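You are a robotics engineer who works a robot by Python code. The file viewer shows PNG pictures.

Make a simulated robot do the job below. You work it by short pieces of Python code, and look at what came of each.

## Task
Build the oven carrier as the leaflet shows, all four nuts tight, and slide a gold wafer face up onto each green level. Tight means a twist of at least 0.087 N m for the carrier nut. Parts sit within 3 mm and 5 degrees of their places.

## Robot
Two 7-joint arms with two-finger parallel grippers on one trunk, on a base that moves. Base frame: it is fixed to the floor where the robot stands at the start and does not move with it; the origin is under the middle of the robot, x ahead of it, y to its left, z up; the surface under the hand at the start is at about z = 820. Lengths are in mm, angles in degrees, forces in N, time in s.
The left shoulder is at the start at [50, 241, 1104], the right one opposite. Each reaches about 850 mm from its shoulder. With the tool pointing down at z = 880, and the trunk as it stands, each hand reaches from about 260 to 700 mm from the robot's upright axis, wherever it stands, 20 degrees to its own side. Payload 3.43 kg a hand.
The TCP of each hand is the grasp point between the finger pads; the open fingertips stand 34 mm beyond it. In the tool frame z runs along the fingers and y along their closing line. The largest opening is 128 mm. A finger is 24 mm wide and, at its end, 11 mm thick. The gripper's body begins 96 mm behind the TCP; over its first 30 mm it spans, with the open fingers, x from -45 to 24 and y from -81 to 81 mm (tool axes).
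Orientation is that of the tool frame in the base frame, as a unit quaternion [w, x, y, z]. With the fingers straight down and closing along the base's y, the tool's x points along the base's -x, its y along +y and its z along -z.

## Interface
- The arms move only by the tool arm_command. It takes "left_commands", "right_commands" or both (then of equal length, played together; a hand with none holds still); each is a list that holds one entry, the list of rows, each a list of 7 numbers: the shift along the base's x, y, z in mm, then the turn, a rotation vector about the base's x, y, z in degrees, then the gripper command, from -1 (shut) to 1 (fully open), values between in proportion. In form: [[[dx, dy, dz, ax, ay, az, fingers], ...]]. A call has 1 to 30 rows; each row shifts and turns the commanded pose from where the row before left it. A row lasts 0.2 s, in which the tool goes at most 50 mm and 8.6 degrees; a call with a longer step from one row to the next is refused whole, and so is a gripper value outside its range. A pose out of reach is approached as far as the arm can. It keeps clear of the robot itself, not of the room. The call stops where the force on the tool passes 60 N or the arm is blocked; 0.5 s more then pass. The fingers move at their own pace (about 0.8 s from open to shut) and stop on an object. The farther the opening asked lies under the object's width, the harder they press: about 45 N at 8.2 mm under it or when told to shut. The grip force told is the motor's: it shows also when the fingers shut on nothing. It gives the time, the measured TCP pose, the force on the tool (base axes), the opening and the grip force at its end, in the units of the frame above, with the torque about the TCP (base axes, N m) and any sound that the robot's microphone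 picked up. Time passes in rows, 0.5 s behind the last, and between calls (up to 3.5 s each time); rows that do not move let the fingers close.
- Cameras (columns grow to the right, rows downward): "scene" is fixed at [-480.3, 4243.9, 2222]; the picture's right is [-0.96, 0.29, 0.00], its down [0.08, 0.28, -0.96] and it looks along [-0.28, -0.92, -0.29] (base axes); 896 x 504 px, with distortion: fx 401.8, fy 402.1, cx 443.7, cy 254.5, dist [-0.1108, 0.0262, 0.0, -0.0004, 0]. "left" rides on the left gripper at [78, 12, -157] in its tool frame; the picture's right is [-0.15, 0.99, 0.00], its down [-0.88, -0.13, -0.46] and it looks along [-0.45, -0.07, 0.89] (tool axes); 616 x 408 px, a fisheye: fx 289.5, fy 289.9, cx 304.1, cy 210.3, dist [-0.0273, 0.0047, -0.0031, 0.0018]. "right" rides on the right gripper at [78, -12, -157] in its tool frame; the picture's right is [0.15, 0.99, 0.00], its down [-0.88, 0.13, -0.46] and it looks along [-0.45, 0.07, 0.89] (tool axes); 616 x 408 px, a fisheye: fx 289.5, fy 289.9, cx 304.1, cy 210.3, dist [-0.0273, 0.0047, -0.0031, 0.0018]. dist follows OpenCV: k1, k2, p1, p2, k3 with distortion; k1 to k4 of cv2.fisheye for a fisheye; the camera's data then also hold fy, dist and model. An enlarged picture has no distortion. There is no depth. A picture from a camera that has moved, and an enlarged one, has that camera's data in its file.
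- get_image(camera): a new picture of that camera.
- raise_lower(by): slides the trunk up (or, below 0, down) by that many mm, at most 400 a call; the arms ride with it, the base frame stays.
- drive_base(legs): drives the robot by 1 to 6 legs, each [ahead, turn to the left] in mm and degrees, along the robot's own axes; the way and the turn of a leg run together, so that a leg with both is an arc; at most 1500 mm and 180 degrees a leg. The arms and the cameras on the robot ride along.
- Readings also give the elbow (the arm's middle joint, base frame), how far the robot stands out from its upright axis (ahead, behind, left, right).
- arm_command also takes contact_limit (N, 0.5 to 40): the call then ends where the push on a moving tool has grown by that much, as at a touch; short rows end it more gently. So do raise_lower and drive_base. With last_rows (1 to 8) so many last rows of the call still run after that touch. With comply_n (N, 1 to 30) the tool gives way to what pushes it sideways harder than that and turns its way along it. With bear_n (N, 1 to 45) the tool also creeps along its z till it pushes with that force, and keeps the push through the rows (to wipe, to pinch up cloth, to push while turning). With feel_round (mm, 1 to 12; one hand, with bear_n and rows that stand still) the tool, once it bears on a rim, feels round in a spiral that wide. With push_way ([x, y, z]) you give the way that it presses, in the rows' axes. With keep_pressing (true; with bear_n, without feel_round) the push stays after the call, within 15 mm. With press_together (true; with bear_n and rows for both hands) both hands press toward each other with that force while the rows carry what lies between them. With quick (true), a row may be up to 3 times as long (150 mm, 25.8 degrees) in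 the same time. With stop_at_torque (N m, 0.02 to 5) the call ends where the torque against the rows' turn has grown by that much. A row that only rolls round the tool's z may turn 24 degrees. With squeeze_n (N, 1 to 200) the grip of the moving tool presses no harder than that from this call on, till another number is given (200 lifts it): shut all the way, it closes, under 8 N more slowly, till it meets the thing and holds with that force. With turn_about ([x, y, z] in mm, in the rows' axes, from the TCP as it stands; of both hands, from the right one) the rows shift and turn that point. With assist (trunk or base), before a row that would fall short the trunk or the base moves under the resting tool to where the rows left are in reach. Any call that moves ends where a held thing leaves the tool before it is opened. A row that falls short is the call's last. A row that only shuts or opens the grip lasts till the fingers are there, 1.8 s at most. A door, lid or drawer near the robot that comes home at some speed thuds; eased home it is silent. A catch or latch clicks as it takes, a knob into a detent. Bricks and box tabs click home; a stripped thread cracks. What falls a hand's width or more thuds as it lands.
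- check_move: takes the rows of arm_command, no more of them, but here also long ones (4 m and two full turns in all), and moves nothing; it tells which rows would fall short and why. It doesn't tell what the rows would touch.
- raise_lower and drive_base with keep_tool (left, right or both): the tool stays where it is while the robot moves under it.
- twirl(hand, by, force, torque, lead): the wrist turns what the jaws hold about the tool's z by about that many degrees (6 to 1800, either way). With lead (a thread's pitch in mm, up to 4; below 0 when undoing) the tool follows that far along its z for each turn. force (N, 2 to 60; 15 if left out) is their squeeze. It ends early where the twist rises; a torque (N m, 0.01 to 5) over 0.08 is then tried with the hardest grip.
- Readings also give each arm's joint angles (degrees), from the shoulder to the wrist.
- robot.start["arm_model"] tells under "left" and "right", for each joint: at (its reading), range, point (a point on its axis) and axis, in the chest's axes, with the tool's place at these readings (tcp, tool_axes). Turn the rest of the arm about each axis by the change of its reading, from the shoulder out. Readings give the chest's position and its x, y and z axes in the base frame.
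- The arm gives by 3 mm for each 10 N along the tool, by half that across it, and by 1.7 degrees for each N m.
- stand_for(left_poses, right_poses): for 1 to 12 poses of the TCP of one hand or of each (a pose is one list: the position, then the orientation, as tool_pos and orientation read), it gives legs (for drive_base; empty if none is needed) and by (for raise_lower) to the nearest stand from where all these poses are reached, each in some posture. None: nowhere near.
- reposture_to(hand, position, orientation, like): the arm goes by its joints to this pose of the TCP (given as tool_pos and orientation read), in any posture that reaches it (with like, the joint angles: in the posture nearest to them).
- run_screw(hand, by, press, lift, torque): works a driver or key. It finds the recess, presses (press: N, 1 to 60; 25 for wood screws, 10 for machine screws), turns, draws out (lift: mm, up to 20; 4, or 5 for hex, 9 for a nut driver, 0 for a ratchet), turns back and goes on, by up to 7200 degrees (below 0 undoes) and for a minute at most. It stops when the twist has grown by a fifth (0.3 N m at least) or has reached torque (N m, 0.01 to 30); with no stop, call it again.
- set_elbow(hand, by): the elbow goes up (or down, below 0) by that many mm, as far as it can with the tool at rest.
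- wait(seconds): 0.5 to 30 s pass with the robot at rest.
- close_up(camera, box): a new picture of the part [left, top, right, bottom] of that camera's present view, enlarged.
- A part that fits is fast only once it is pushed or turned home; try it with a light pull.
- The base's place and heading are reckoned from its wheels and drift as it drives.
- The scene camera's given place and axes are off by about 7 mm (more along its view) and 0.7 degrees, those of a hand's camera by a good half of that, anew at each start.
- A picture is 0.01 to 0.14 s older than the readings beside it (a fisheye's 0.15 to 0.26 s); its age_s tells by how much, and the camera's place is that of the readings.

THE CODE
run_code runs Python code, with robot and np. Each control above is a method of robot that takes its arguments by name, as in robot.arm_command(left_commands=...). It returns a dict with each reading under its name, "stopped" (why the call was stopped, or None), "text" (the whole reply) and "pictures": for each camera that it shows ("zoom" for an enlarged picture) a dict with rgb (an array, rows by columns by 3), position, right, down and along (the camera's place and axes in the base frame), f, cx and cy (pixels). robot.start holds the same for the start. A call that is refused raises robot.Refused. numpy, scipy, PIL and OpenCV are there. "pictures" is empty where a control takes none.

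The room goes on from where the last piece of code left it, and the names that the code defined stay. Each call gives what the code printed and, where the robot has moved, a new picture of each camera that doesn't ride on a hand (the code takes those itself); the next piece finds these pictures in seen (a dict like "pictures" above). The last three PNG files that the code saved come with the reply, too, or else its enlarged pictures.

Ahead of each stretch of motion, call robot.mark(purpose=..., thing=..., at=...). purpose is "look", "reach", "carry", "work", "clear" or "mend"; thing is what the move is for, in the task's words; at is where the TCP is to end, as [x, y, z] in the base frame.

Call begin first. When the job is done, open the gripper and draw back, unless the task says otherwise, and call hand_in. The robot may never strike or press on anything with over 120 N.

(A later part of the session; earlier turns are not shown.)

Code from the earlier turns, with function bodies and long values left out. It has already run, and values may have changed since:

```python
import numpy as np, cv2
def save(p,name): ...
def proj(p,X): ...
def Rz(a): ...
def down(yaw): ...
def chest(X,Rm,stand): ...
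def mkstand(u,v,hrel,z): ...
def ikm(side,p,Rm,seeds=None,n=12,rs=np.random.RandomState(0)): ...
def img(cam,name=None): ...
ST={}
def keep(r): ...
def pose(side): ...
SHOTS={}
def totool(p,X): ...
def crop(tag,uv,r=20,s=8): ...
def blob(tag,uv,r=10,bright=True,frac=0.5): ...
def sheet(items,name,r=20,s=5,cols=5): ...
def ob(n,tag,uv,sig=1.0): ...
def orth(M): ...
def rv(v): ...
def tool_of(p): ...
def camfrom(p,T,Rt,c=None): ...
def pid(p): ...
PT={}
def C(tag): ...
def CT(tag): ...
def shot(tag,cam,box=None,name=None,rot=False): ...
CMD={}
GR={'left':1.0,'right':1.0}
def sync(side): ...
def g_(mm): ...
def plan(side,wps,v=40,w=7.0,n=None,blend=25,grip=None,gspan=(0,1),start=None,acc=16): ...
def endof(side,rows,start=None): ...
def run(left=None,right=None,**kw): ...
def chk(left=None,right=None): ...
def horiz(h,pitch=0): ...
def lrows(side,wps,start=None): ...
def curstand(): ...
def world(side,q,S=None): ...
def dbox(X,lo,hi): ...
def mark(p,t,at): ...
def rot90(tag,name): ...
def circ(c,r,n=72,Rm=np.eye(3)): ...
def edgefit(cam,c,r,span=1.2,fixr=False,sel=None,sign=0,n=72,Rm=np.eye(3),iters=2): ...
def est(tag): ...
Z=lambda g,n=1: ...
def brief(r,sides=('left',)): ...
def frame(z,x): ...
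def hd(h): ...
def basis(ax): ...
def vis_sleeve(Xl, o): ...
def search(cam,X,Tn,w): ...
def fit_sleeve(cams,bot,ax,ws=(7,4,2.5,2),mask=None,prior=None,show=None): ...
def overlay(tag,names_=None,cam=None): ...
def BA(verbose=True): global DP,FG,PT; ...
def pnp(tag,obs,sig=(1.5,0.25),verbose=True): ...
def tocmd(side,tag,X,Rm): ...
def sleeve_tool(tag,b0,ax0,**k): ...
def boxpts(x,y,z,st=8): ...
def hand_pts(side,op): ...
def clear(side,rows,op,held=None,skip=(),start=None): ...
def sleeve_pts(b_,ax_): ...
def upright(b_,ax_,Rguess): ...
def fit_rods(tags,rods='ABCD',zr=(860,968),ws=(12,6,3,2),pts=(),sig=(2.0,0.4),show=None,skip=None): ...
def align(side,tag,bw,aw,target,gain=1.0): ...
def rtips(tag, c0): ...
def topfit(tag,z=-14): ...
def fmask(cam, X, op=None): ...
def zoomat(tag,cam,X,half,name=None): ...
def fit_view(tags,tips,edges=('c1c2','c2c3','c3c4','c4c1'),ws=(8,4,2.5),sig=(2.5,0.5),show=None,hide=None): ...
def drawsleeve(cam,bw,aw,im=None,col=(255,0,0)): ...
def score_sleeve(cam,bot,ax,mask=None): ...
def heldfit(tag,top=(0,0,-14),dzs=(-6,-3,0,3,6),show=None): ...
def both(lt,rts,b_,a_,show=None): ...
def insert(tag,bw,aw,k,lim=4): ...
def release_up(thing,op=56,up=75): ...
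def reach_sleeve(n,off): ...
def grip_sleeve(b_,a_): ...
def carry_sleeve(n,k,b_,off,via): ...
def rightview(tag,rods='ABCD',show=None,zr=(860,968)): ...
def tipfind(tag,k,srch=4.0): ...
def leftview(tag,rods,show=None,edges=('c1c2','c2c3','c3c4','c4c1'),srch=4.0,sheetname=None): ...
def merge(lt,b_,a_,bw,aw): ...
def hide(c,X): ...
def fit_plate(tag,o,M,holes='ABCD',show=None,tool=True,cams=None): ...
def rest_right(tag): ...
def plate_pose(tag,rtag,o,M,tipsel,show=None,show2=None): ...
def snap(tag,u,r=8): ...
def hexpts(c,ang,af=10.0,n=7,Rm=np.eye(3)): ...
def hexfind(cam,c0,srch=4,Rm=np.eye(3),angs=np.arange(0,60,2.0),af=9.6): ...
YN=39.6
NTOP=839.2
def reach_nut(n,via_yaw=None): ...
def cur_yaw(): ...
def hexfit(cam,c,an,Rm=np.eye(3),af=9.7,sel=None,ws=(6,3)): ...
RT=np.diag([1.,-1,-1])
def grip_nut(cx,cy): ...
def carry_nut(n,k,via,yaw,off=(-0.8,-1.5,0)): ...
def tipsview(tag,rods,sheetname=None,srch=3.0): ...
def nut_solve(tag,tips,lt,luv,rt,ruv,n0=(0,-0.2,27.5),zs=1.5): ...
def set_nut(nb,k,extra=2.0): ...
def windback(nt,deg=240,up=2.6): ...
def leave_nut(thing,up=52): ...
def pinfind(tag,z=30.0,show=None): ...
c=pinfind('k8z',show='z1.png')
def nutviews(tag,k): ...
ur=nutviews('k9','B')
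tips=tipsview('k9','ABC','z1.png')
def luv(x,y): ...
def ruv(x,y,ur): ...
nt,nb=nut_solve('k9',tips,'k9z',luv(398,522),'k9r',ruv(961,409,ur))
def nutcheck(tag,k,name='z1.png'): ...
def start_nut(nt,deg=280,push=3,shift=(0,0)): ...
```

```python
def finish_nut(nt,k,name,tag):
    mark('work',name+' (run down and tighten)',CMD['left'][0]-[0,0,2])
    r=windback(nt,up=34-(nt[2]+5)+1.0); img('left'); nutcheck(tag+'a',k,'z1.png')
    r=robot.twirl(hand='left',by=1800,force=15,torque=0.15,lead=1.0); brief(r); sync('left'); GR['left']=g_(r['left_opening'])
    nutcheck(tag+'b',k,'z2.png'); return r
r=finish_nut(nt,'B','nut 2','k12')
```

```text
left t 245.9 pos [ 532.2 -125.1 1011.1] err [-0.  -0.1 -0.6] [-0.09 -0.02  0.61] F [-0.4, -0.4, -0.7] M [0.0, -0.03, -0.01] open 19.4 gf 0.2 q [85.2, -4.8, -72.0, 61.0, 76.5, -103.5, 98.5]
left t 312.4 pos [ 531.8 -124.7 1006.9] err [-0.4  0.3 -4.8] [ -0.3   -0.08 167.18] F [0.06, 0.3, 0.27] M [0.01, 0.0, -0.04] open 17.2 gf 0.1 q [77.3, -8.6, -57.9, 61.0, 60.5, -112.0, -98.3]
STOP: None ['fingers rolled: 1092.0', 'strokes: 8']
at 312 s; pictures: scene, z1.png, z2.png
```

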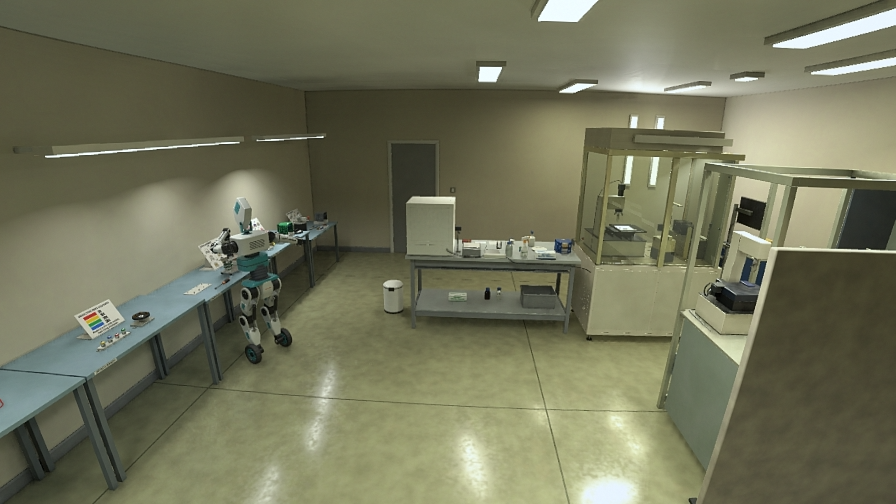

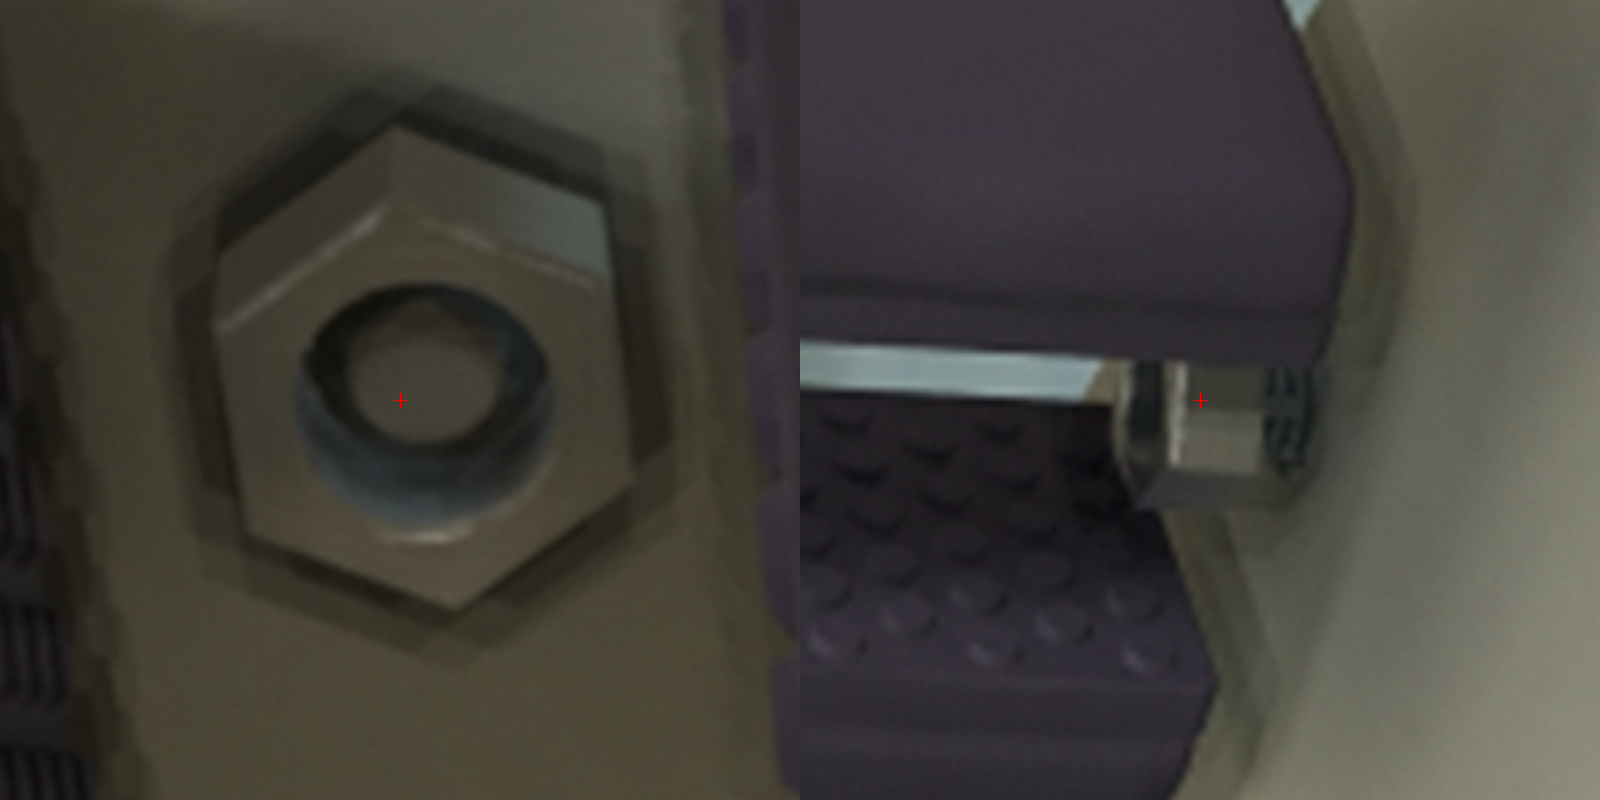

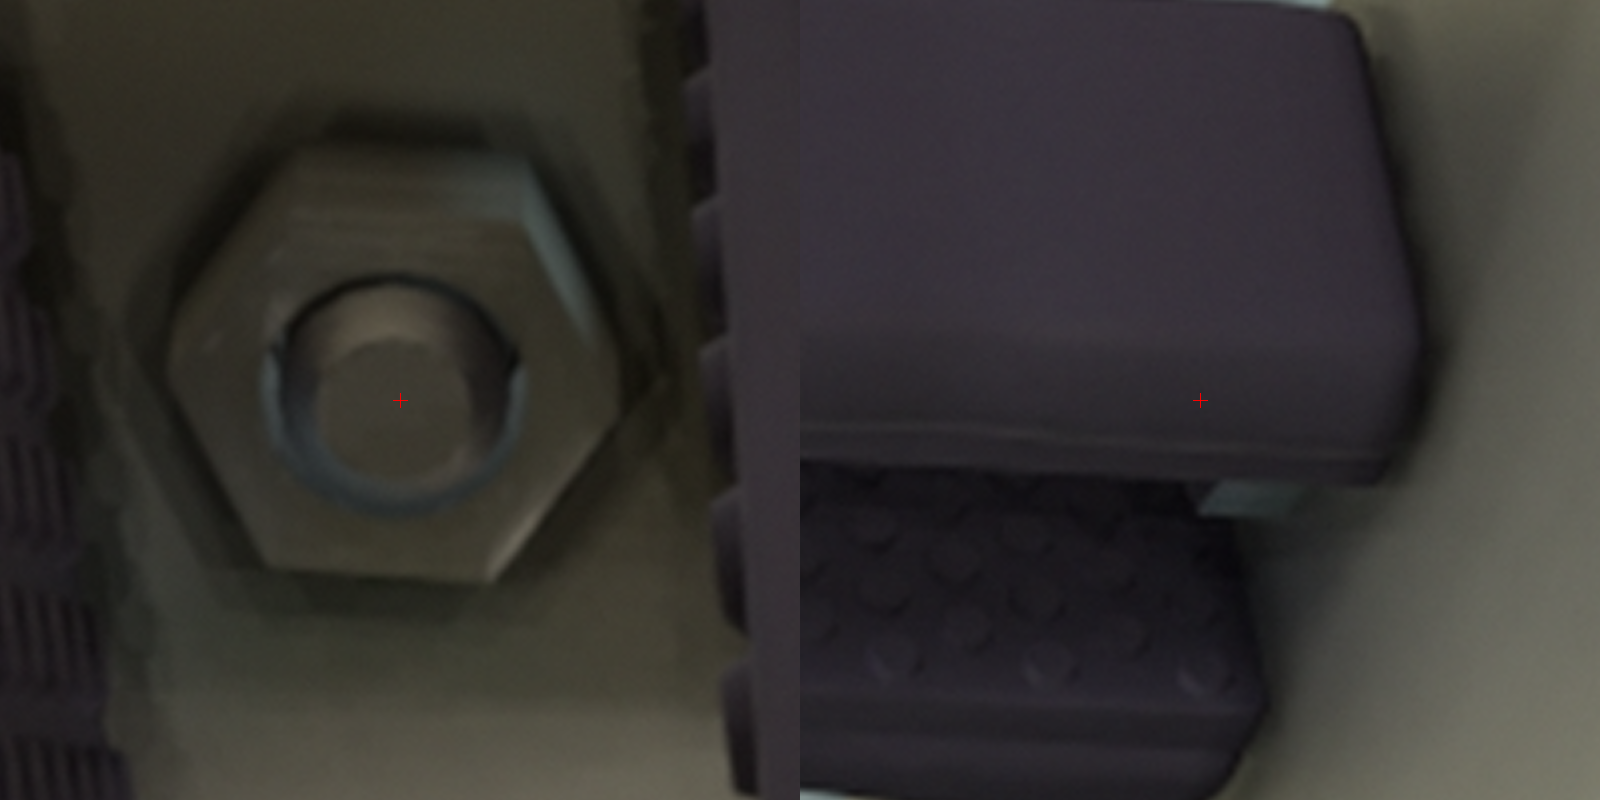

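```python
print(r['text'][-200:]); print(ST['left_orientation'],CMD['left'][1][:,2])
ct=CT('k12bz'); c,an,sc,v=hexfind(ct,[0,0,30],Rm=RT,srch=2.5,af=9.8); print(c,an,sc,hexfit(ct,c,an,RT)); save(cv2.resize(v,None,fx=3,fy=3,interpolation=cv2.INTER_CUBIC),'z1.png')
for t_ in ('k12az','k6z','k7z'):
    ct=CT(t_); c,an,sc,v=hexfind(ct,[0,0,30],Rm=RT,srch=2.5,af=9.8); print(t_,c,an)
```

```text
3, -44.9]
stands out: [602.0, 280.0, 299.0, 582.0]
chest position: [213.3, 271.7, 1197.1]
chest axes: [[0.7103, -0.7039, 0.0], [0.7039, 0.7103, 0.0], [0.0, 0.0, 1.0]]
fingers rolled: 1092.0
strokes: 8
[-0.001, 0.98, -0.201, 0.001] [ 0.003  0.001 -1.   ]
[ 0.9 -0.1 30. ] 46.0 4.3948503 (array([ 0.978, -0.149, 30.   ]), np.float64(47.48139009870408), np.float64(10.010989269142568), np.float64(0.12202282331707201))
k12az [ 0.6  0.5 30. ] 32.0
k6z [ 0.1 -0.4 30. ] 32.0
k7z [-0.3 -0.3 30. ] 28.0
at 312 s; pictures: z1.png
```

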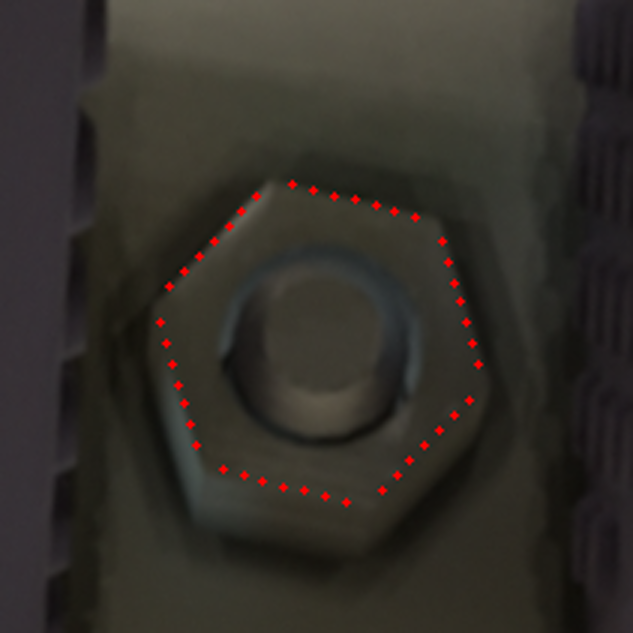

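```python
def fingerheight(tagr,tagl,k,zs,name='z1.png',op=None):
    c=C(tagr); p=SHOTS[tagl]; Rt=tool_of(p)[1]; h=p['open']/2+0.7; u0=proj(c,PT[k+'t']); ims=[]
    for z in zs:
        im=crop(tagr,u0,100,3); T=np.r_[PT[k+'t'][:2],z]
        for sy in (-1,1):
            X=T+np.array([[x,sy*h,0] for x in np.linspace(-11.6,11.6,12)])@Rt.T
            for u in proj(c,X): cv2.circle(im,tuple(int(round(a_)) for a_ in (u-u0)*3+300),1,(255,255,0),-1)
        cv2.putText(im,str(z),(10,20),0,0.6,(255,255,255),1); ims.append(im)
    save(np.hstack(ims),name)
fingerheight('k12br','k12bz','B',(972,973,974),'z1.png')
fingerheight('k7r','k7z','D',(972,973,974),'z2.png')
```

```text
at 312 s; pictures: z1.png, z2.png
```

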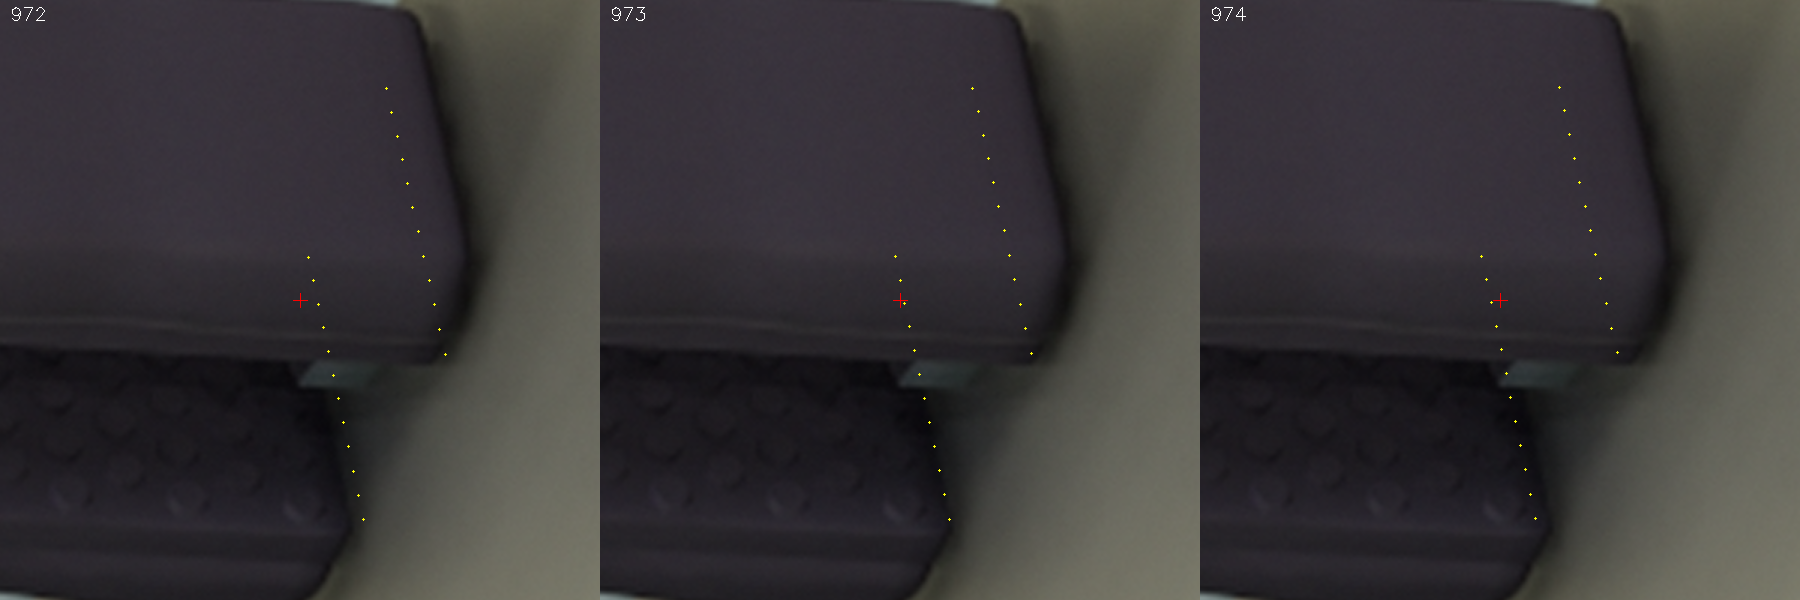

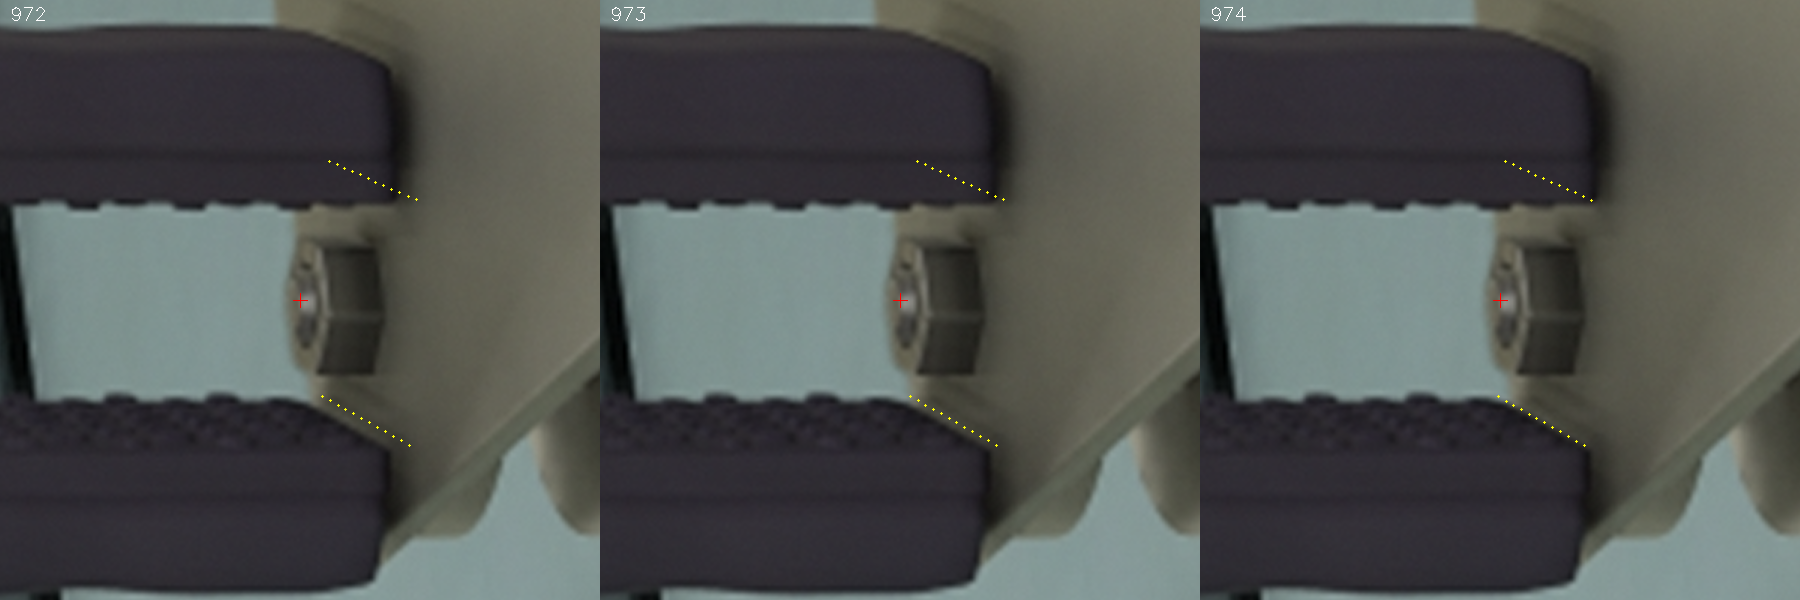

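```python
def square_jaws(c,an,back=120,dz=0.0):
    p0,R0=CMD['left']; d=R0@np.array([c[0],c[1]+0.15,0])+[0,0,dz]; g=GR['left']; deg=back+((an-30+30)%60-30); n=int(np.ceil((deg-20)/22))
    rows=[[*map(float,d),0,0,0,g]]+[[0,0,0,0,0,float(s_),g] for s_ in [10]+[(deg-20)/n]*n+[10]]+Z(g,1)
    return run(left=rows)
r=square_jaws((0.95,-0.15),47.5); img('left'); shot('k13z','left',[258,125,348,215])
ct=CT('k13z'); c,an,sc,v=hexfind(ct,[0,0,30],Rm=RT,srch=2.5,af=9.8); print(hexfit(ct,c,an,RT))
y0=cur_yaw()
r=robot.twirl(hand='left',by=540,force=20,torque=0.15,lead=1.0); brief(r); sync('left'); GR['left']=g_(r['left_opening']); print(r['text'][-150:])
nutcheck('k14','B','z2.png'); ct=CT('k14z'); c,an,sc,v=hexfind(ct,[0,0,30],Rm=RT,srch=2.5,af=9.8); print(hexfit(ct,c,an,RT),y0,cur_yaw())
```

```text
left t 314.5 pos [ 532.6 -123.9 1007.3] err [0.2 0.6 0.4] [0.04 0.04 0.46] F [1.1, 0.4, 1.0] M [-0.04, 0.02, 0.02] open 17.2 gf 0.0 q [83.7, -5.1, -70.1, 61.0, 74.3, -104.7, 42.6]
(array([ 0.083,  0.708, 30.   ]), np.float64(33.27505686808088), np.float64(10.061686426473589), np.float64(0.19822273330259788))
left t 352.1 pos [ 532.  -126.  1006.9] err [-0.4 -1.5  0. ] [  0.36  -0.24 170.76] F [-0.14, 0.18, 0.95] M [0.0, -0.01, 0.03] open 16.3 gf 0.1 q [79.8, -7.4, -62.3, 60.1, 65.7, -109.1, -149.2]
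STOP: None ['fingers rolled: 540.0', 'strokes: 4']
sition: [212.2, 272.3, 1197.7]
chest axes: [[0.7103, -0.7039, 0.0002], [0.7039, 0.7103, 0.0], [-0.0001, 0.0001, 1.0]]
fingers rolled: 540.0
strokes: 4
(array([-1.337, -0.295, 30.   ]), np.float64(32.70713568986957), np.float64(9.481333284320288), np.float64(0.40351788158703106)) -65.6489121361948 -254.8777955825802
at 352 s; pictures: scene, z2.png
```

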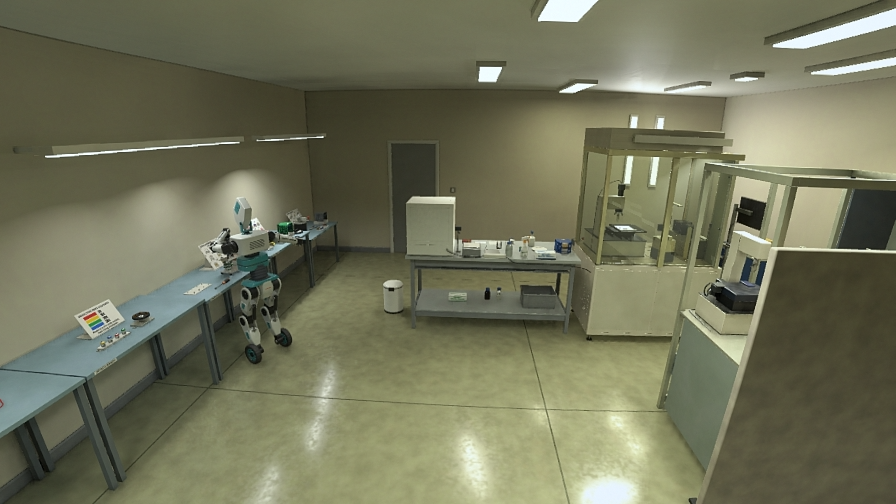

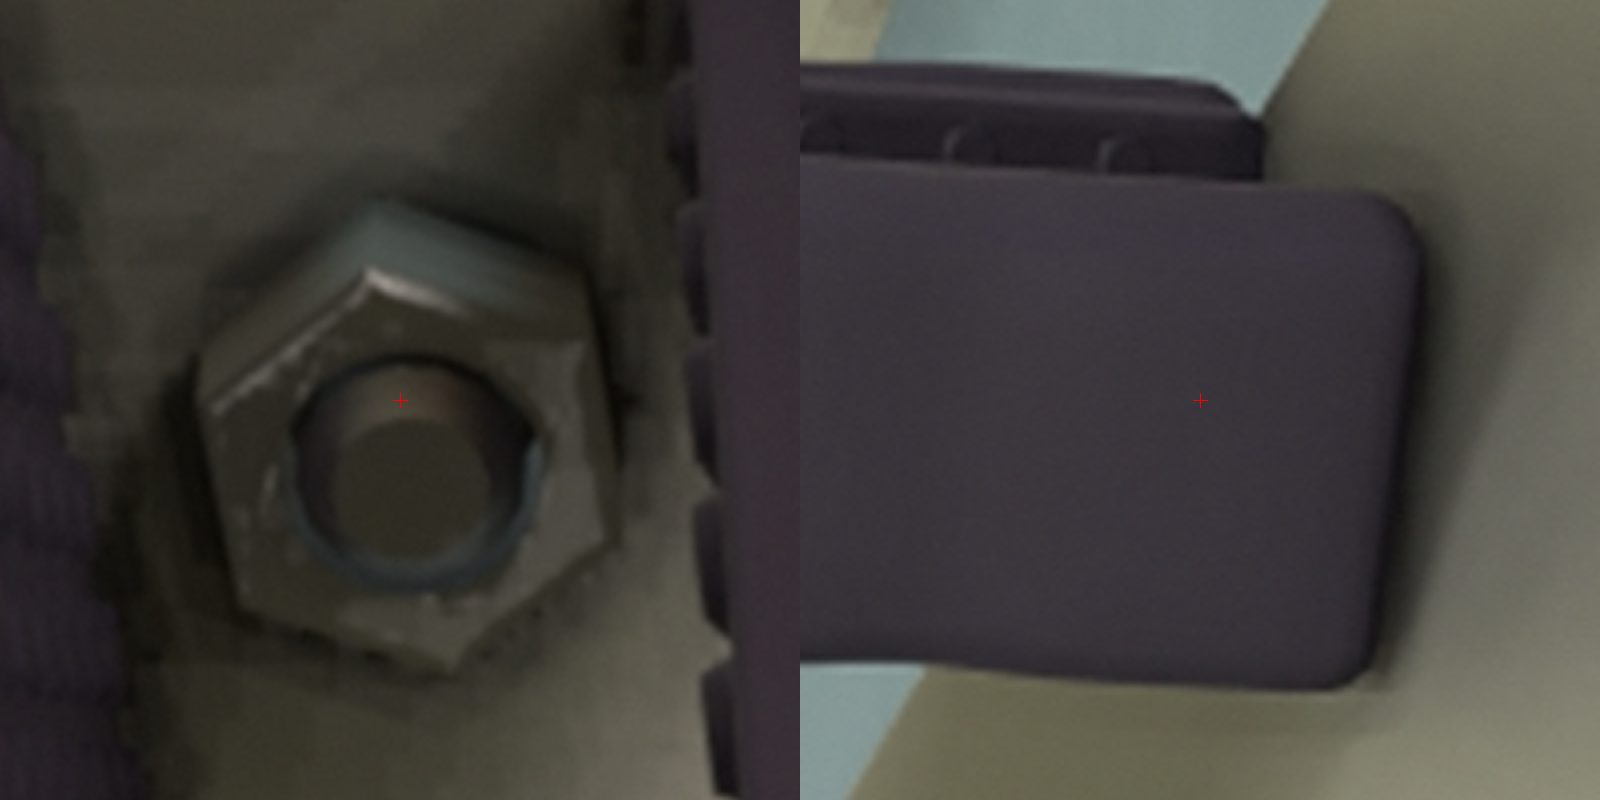

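```python
r=square_jaws((-0.6,-0.5),32.7,back=120,dz=0.9); img('left')
def nutangle(tag,z=30):
    shot(tag,'left',[258,125,348,215]); ct=CT(tag); c,an,sc,v=hexfind(ct,[0,0,z],Rm=RT,srch=2.5,af=9.8); c,an,af,e=hexfit(ct,c,an,RT)
    x=tool_of(SHOTS[tag])[1][:,0]; yw=np.degrees(np.arctan2(-x[1],-x[0])); print('nut at',c.round(2),'to jaws',round((an-30+30)%60-30,1),'world',round((an+yw)%60,1),'af',round(af,2)); return c,an
c,an=nutangle('k15z')
r=run(left=[[0,0,0,0,0,0,g_(12)],[0,0,0,0,0,0,-1]]+Z(-1,3),squeeze_n=200)
r=run(left=[[0,0,0,0,0,-3.0,-1]]*14+Z(-1,2),stop_at_torque=0.15); print(r['text'][-300:])
r=robot.wait(seconds=0.5); brief(r); print([k for k in r if 'mean' in k or 'mom' in k])
c,an=nutangle('k16z'); save(crop('k16z',(292,440),100,4),'z1.png')
```

```text
left t 354.1 pos [ 533.6 -125.  1006.8] err [ 0.9  0.3 -1.1] [-0.05 -0.09  0.08] F [0.6, 0.2, -0.5] M [0.04, 0.0, 0.04] open 16.5 gf 0.1 q [83.7, -5.1, -70.2, 61.1, 74.0, -104.3, -24.3]
nut at [-0.48 -1.59 30.  ] to jaws 3.5 world 21.5 af 9.6
left t 355.7 pos [ 532.1 -123.9 1007.5] err [-0.6  1.4 -0.4] [0.22 0.15 0.08] F [-1.23, 1.11, 0.01] M [0.05, 0.03, 0.02] open 9.0 gf 44.8 q [83.6, -5.1, -70.1, 60.9, 74.2, -104.5, -24.4]
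left t 356.6 pos [ 532.3 -123.9 1007.6] err [-0.4  1.4 -0.3] [ 0.37  0.3  39.72] F [-0.6, 0.2, -0.5] M [0.02, -0.03, -0.06] open 9.0 gf 44.9 q [83.6, -5.1, -70.0, 60.8, 74.3, -104.5, -26.8]
STOP: stopped in row 3 (left hand): the torque grew by the amount asked; the commanded pose is now the measured one ['stopped in row 3 (left hand): the torque grew by the amount asked; the commanded pose is now the measured one']
ing: [211.1, 271.3, -44.9]
stands out: [571.0, 280.0, 296.0, 582.0]
chest position: [212.6, 271.0, 1200.7]
chest axes: [[0.7103, -0.7039, 0.0001], [0.7039, 0.7103, 0.0], [-0.0001, 0.0, 1.0]]
stopped in row 3 (left hand): the torque grew by the amount asked; the commanded pose is now the measured one
left t 357.1 pos [ 532.3 -123.9 1007.6] err [-0.1  0.5 -0.5] [-0.03  0.08  0.01] F [-0.64, 0.36, 0.23] M [-0.01, 0.03, -0.06] open 9.0 gf 44.9 q [83.6, -5.1, -70.0, 60.8, 74.3, -104.5, -26.7]
['left_mean force', 'left_moment', 'right_mean force', 'right_moment']
nut at [-0.19 -0.02 30.  ] to jaws 0.2 world 15.9 af 9.36
at 357 s; pictures: scene, z1.png
```

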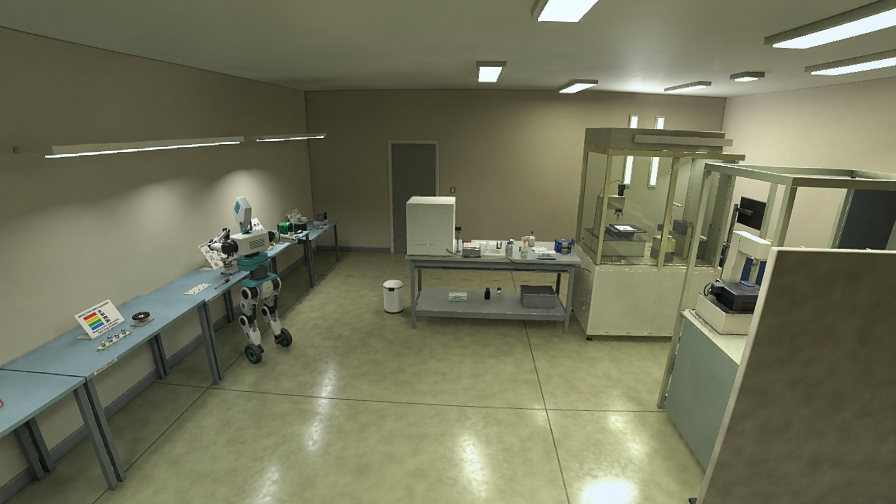

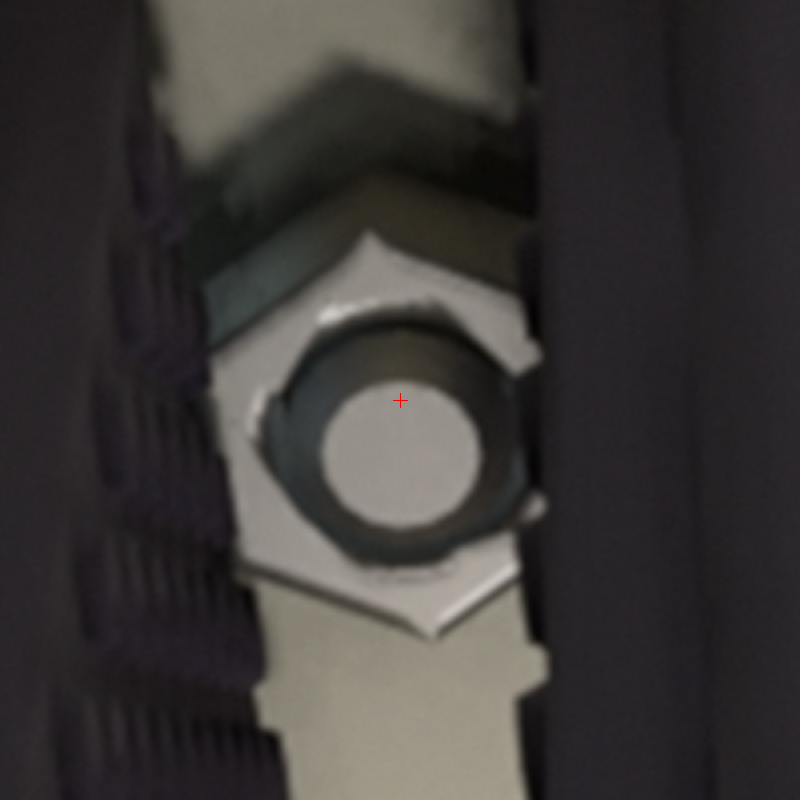

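```python
for i in range(2):
    r=run(left=[[0,0,0,0,0,-0.75,-1]]*2+Z(-1,2))
    if r['left_moment'][2]>0.13: break
c,an=nutangle('k17z')
```

```text
left t 358.0 pos [ 532.3 -123.9 1007.5] err [-0.1  0.5 -0.6] [-0.14  0.04  0.54] F [-0.24, -0.12, 0.06] M [0.03, -0.07, 0.11] open 9.0 gf 44.8 q [83.6, -5.1, -70.0, 60.9, 74.3, -104.5, -27.7]
left t 358.9 pos [ 532.3 -123.8 1007.6] err [-0.1  0.6 -0.5] [-0.14  0.04  0.55] F [0.07, 0.55, 0.3] M [-0.1, -0.07, 0.05] open 9.0 gf 45.0 q [83.6, -5.1, -70.1, 60.9, 74.4, -104.4, -29.1]
nut at [-0.19 -0.02 30.  ] to jaws 1.2 world 14.4 af 9.37
at 359 s; pictures: scene, 331_zoom.png
```

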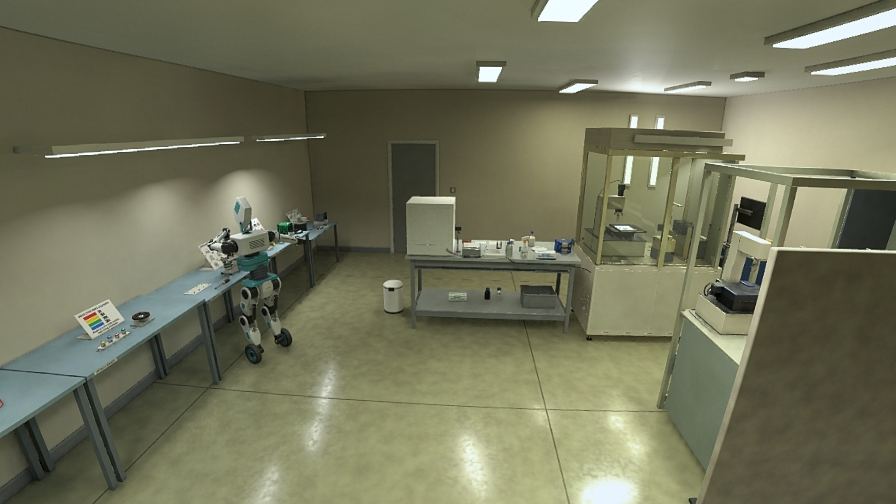

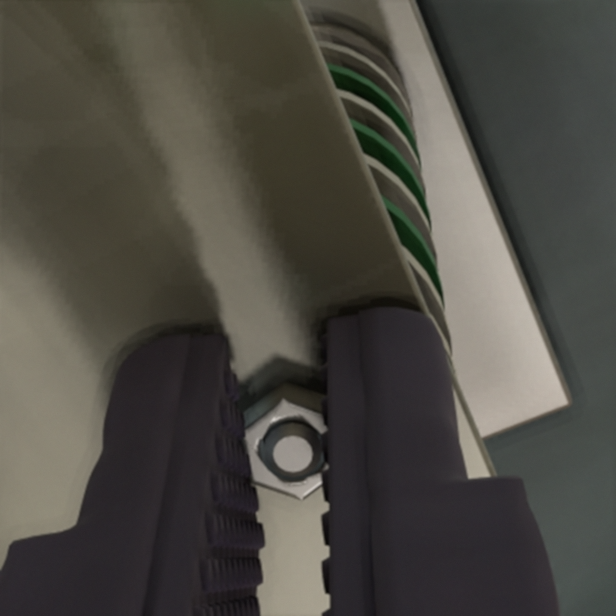

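```python
r=run(left=[[0,0,0,0,0,-1.5,-1]]*10,stop_at_torque=0.25)
ms=[r['left_moment'][2]]
for i in range(2):
    r=keep(robot.wait(seconds=0.5)); ms.append(r['left_moment'][2])
print(ms,r['left_opening'],r['left_joint angles'])
c,an=nutangle('k18z'); save(crop('k18z',(292,440),100,4),'z1.png')
```

```text
left t 362.4 pos [ 532.3 -124.1 1007.5] err [-0.1  0.3 -0.6] [ 0.11 -0.08  0.72] F [-0.7, -0.6, 0.7] M [0.1, -0.04, 0.2] open 9.1 gf 44.6 q [84.1, -5.4, -70.7, 60.2, 75.0, -104.3, -44.2]
[0.2, 0.08, 0.16] 9.1 [84.1, -5.4, -70.8, 60.2, 75.0, -104.3, -44.3]
nut at [ 1.54  0.21 30.  ] to jaws -2.3 world 55.8 af 9.84
at 363 s; pictures: scene, z1.png
```

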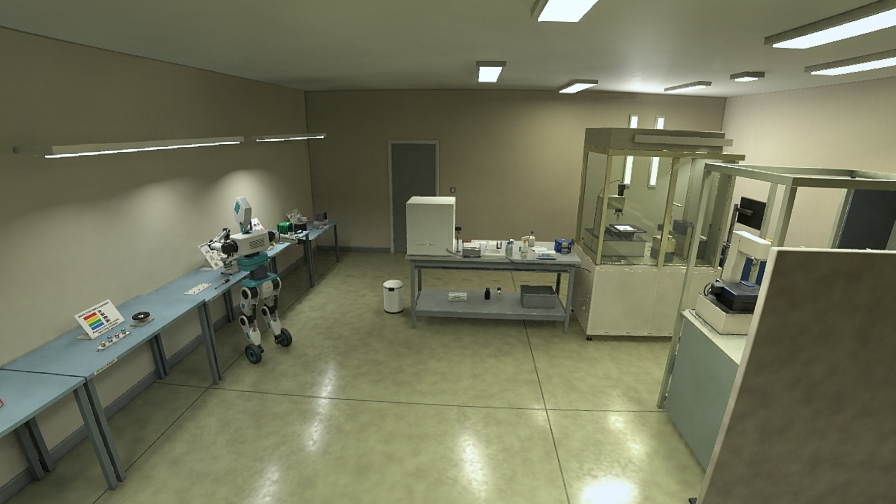

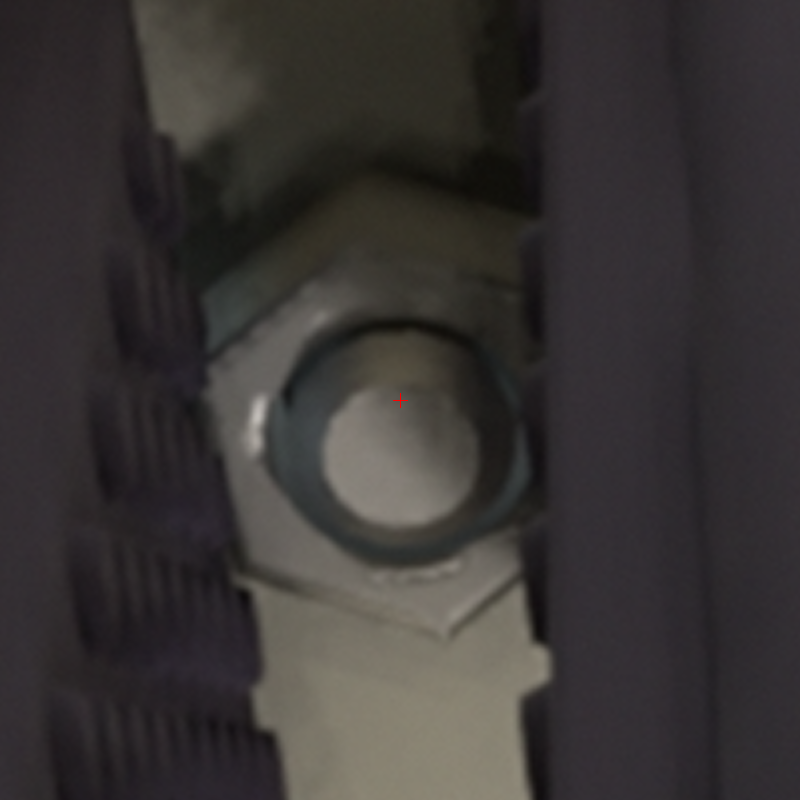

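```python
for i in range(4):
    r=keep(robot.wait(seconds=0.5)); ms.append(r['left_moment'][2]); print(r['left_moment'],r['right_moment'])
print(ms,np.mean(ms),np.std(ms))
```

```text
[0.07, -0.07, 0.16] [0.01, -0.01, 0.01]
[-0.08, 0.06, 0.13] [-0.05, -0.01, 0.03]
[0.03, 0.01, 0.07] [-0.01, 0.0, -0.02]
[-0.02, -0.04, 0.12] [-0.03, 0.0, -0.01]
[0.2, 0.08, 0.16, 0.16, 0.13, 0.07, 0.12] 0.13142857142857142 0.042904735479089164
at 365 s; pictures: scene
```

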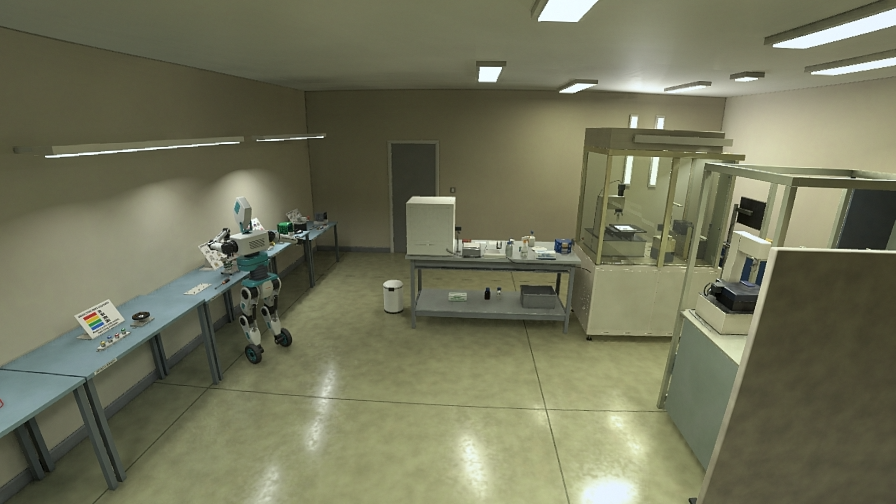

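```python
def twist(n=5,first=None):
    ms=[] if first is None else [first['left_moment'][2]]
    for i in range(n): ms.append(keep(robot.wait(seconds=0.5))['left_moment'][2])
    print('twist',ms,'mean',round(np.mean(ms),3),'open',ST['left_opening']); return float(np.mean(ms))
r=run(left=[[0,0,0,0,0,-1.25,-1]]*4); m=twist(4,r)
shot('k19z','left',[258,125,348,215]); save(crop('k19z',(292,440),100,4),'z1.png')
```

```text
left t 366.5 pos [ 532.3 -123.9 1007.5] err [-0.1  0.5 -0.6] [-0.27 -0.03  0.69] F [0.2, 1.2, -0.1] M [0.0, -0.05, 0.24] open 9.1 gf 45.1 q [84.0, -4.9, -70.8, 61.0, 75.1, -104.0, -48.7]
twist [0.24, 0.12, 0.18, 0.07, 0.11] mean 0.144 open 9.1
at 369 s; pictures: scene, z1.png
```

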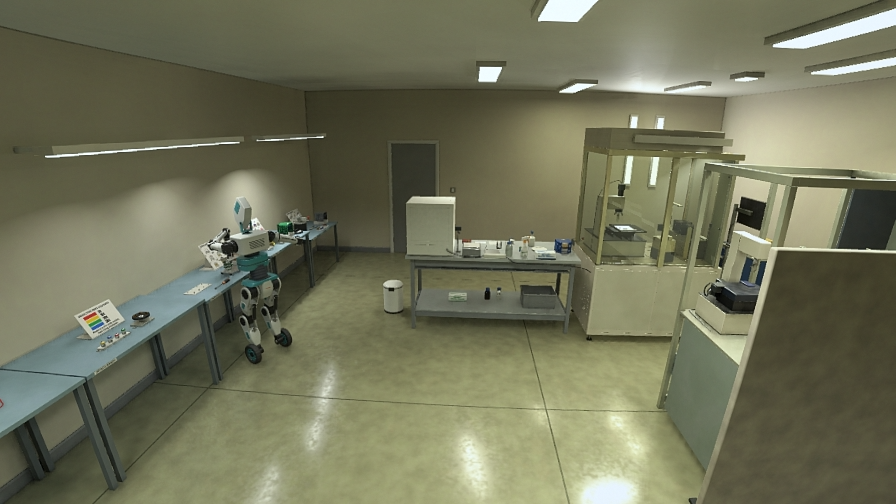

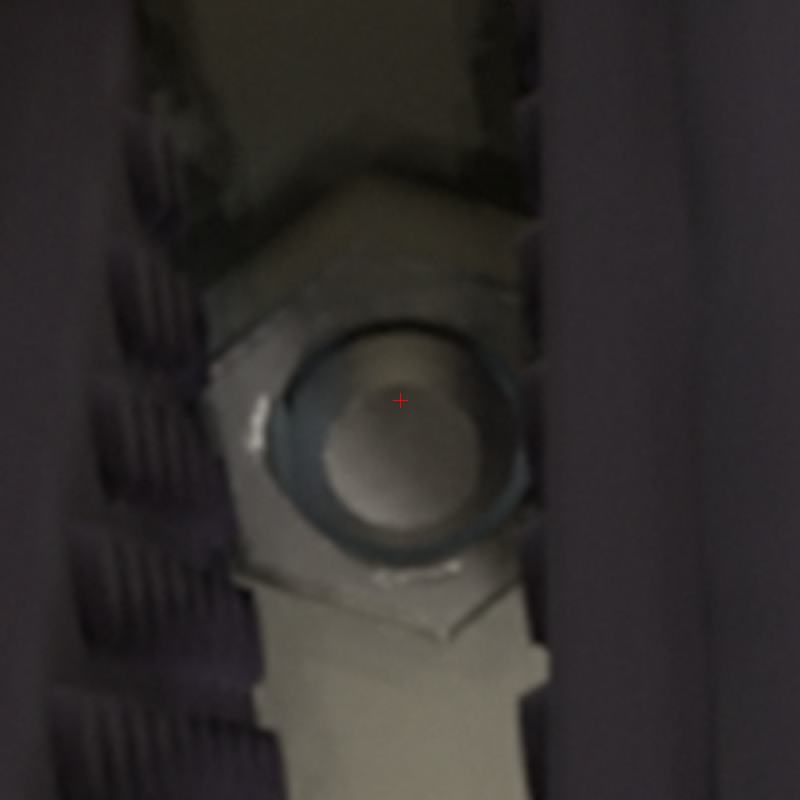

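```python
shot('k20r','right',[285,175,385,285]); rest_right('k20r'); save(np.hstack([SHOTS['t4r']['rgb'],overlay('k20r',['At','Bt','Ct','Dt','c3','c4'])]),'z1.png')
```

```text
k20r At [381.7 362.2]; k20r Bt [295.6 148. ]; k20r Ct [222.4 265.8]; k20r Dt [214.5 539.8]; k20r c3 [484.6 290.3];
at 369 s; pictures: z1.png
```

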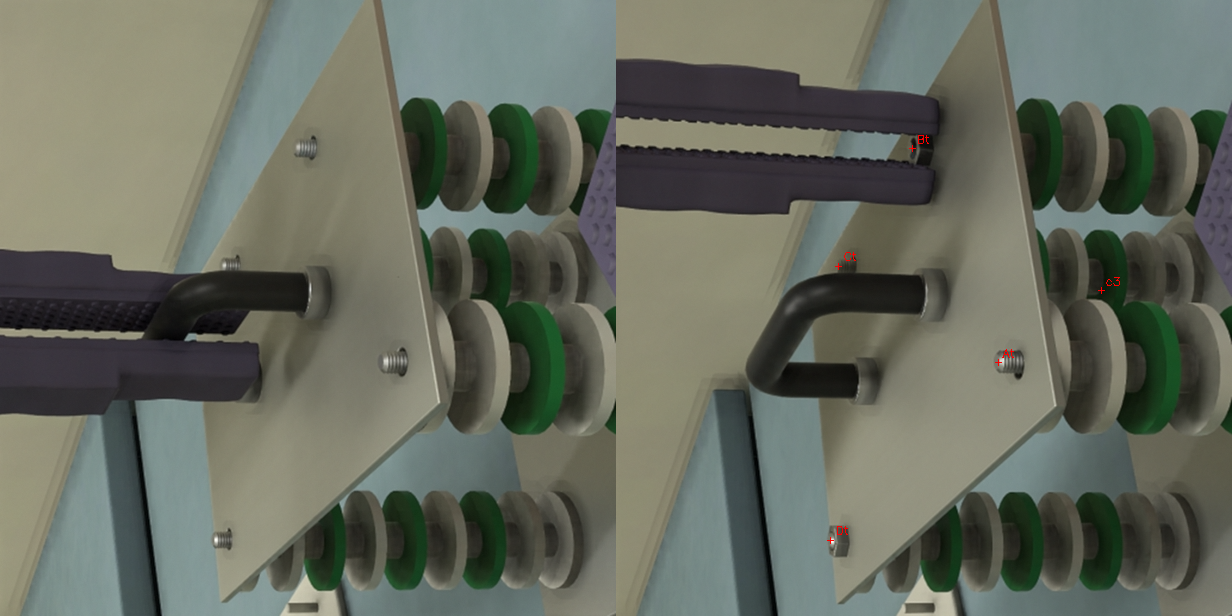

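```python
def leave_nut(thing,up=52):
    p0,R0=CMD['left']; mark('clear',thing,p0+[0,0,up]); pre=[]
    if GR['left']<-0.9: pre=Z(g_(22),2); GR['left']=g_(22)
    return run(left=pre+plan('left',[(p0+[0,0,up],None)],v=25,acc=12,grip=g_(24),gspan=(0.2,1)),squeeze_n=200)
r=leave_nut('nut 2',up=58); sync('left'); print(cur_yaw())
NOFF=np.array([-0.9,0.3,1.2])
def reach_nut(n):
    G=np.r_[PT[n][:2],NTOP-5+34]+NOFF; p0,R0=CMD['left']; y0=cur_yaw()
    mark('reach','nut '+n[1],G)
    m1=p0+(G-p0)*0.40; m1[2]=p0[2]
    rows=plan('left',[(m1,down(y0+(YN-y0)*0.42)),(G+[0,0,55],down(YN)),(G,down(YN))],v=44,w=8.45,acc=14,blend=30,grip=g_(24),gspan=(0.1,0.4))
    clear('left',rows,26); print(len(rows))
    parts=[rows] if len(rows)<=30 else [rows[:len(rows)//2],rows[len(rows)//2:]]
    c_=robot.check_move(left_commands=[lrows('left',[(m1,down(y0+(YN-y0)*0.42)),(G+[0,0,55],down(YN)),(G,down(YN))])]); print(c_['text']); assert c_['text'].startswith('every')
    for i,p_ in enumerate(parts): r=run(left=(p_+Z(g_(24),2))[:30] if i==len(parts)-1 else p_)
    img('left'); return r
r=reach_nut('n3'); c=pinfind('k21z',show='z1.png')
```

```text
left t 371.6 pos [ 532.5 -125.2 1065.1] err [ 0.1 -0.8 -1. ] [-0.02 -0.1   0.1 ] F [0.2, 0.8, 0.2] M [-0.01, 0.0, 0.01] open 24.0 gf 0.1 q [93.7, -5.4, -74.5, 57.5, 85.1, -104.8, -49.8]
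-157.27588348588844
{('hand', 'table'): (15, 27), ('hand', 'h0'): (14, 4), ('hand', 'h1'): (14, 4), ('hand', 'h2'): (14, 3), ('hand', 'h3'): (14, 3), ('hand', 'h4'): (15, 3), ('hand', 'h5'): (16, 2), ('hand', 'h6'): (17, 1), ('hand', 'h7'): (19, 1)}
28
every row is in reach
left t 377.7 pos [717.1 425.7 870.1] err [0.9 0.4 0.7] [ 0.04 -0.11  0.17] F [-0.01, -0.44, -0.12] M [0.03, 0.03, -0.02] open 24.0 gf 0.1 q [77.7, 106.9, -100.0, 126.0, 79.7, -70.3, 105.1]
pin [-0.23  1.02 30.  ] 1.772 0.013
at 378 s; pictures: scene, z1.png
```

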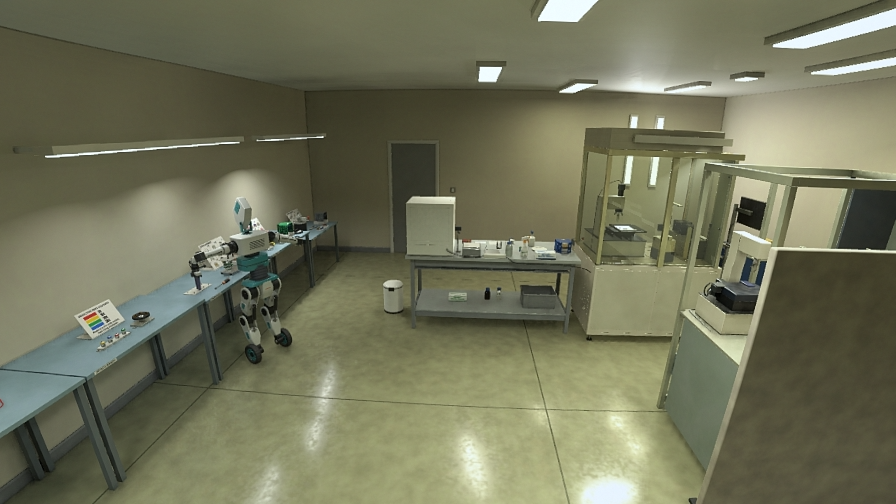

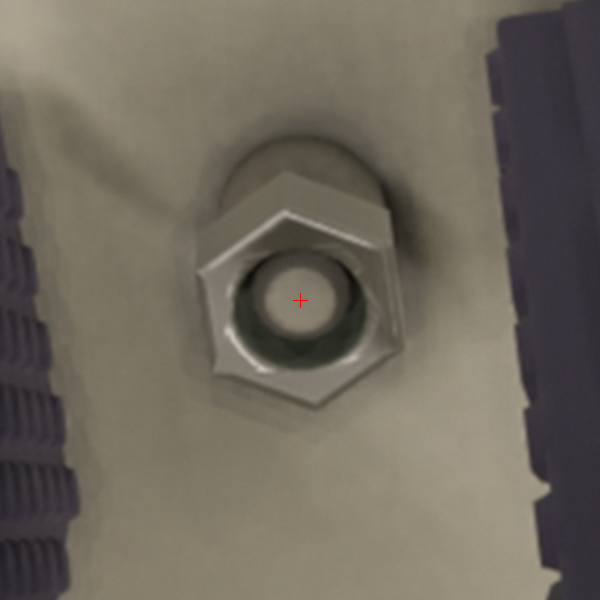

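```python
r=grip_nut(c[0]+0.55,c[1]+0.0)
r=carry_nut('n3','A',[(570,130,1062),(452,-88,1058)],38,off=(-0.8,-0.3,0))
ur=nutviews('k22','A'); tips=tipsview('k22','ABC','z1.png'); save(SHOTS['k22'],'l.png')
```

```text
left t 379.4 pos [716.9 424.9 870.8] err [ 1.8 -1.1  1.4] [-0.07 -0.15  0.17] F [0.03, -0.19, 0.0] M [0.01, 0.02, 0.01] open 9.3 gf 30.2 q [77.6, 107.3, -100.0, 126.2, 79.6, -70.2, 105.0]
{('hand', 'table'): (17, 0), ('hand', 'A'): (20, 21), ('hand', 'h0'): (21, 17), ('hand', 'h1'): (21, 17), ('hand', 'h2'): (20, 17), ('hand', 'h3'): (20, 18), ('hand', 'h4'): (18, 18), ('hand', 'h5'): (19, 18), ('hand', 'h6'): (17, 18), ('hand', 'h7'): (16, 19)}
every row is in reach 22
left t 384.3 pos [ 435.7 -114.  1032. ] err [-0.2 -0.5  0.5] [-0.    0.    0.43] F [-0.57, 0.32, -0.1] M [-0.03, -0.03, -0.04] open 9.3 gf 30.4 q [97.8, -9.2, -87.4, 68.8, 96.6, -94.1, 161.6]
crop centres (292, 420) [299. 301.] tip predicted at [1462.  404.]
A 17.2 0.1; B 23.4 0.07; C out
at 384 s; pictures: scene, z2.png, z1.png, l.png
```

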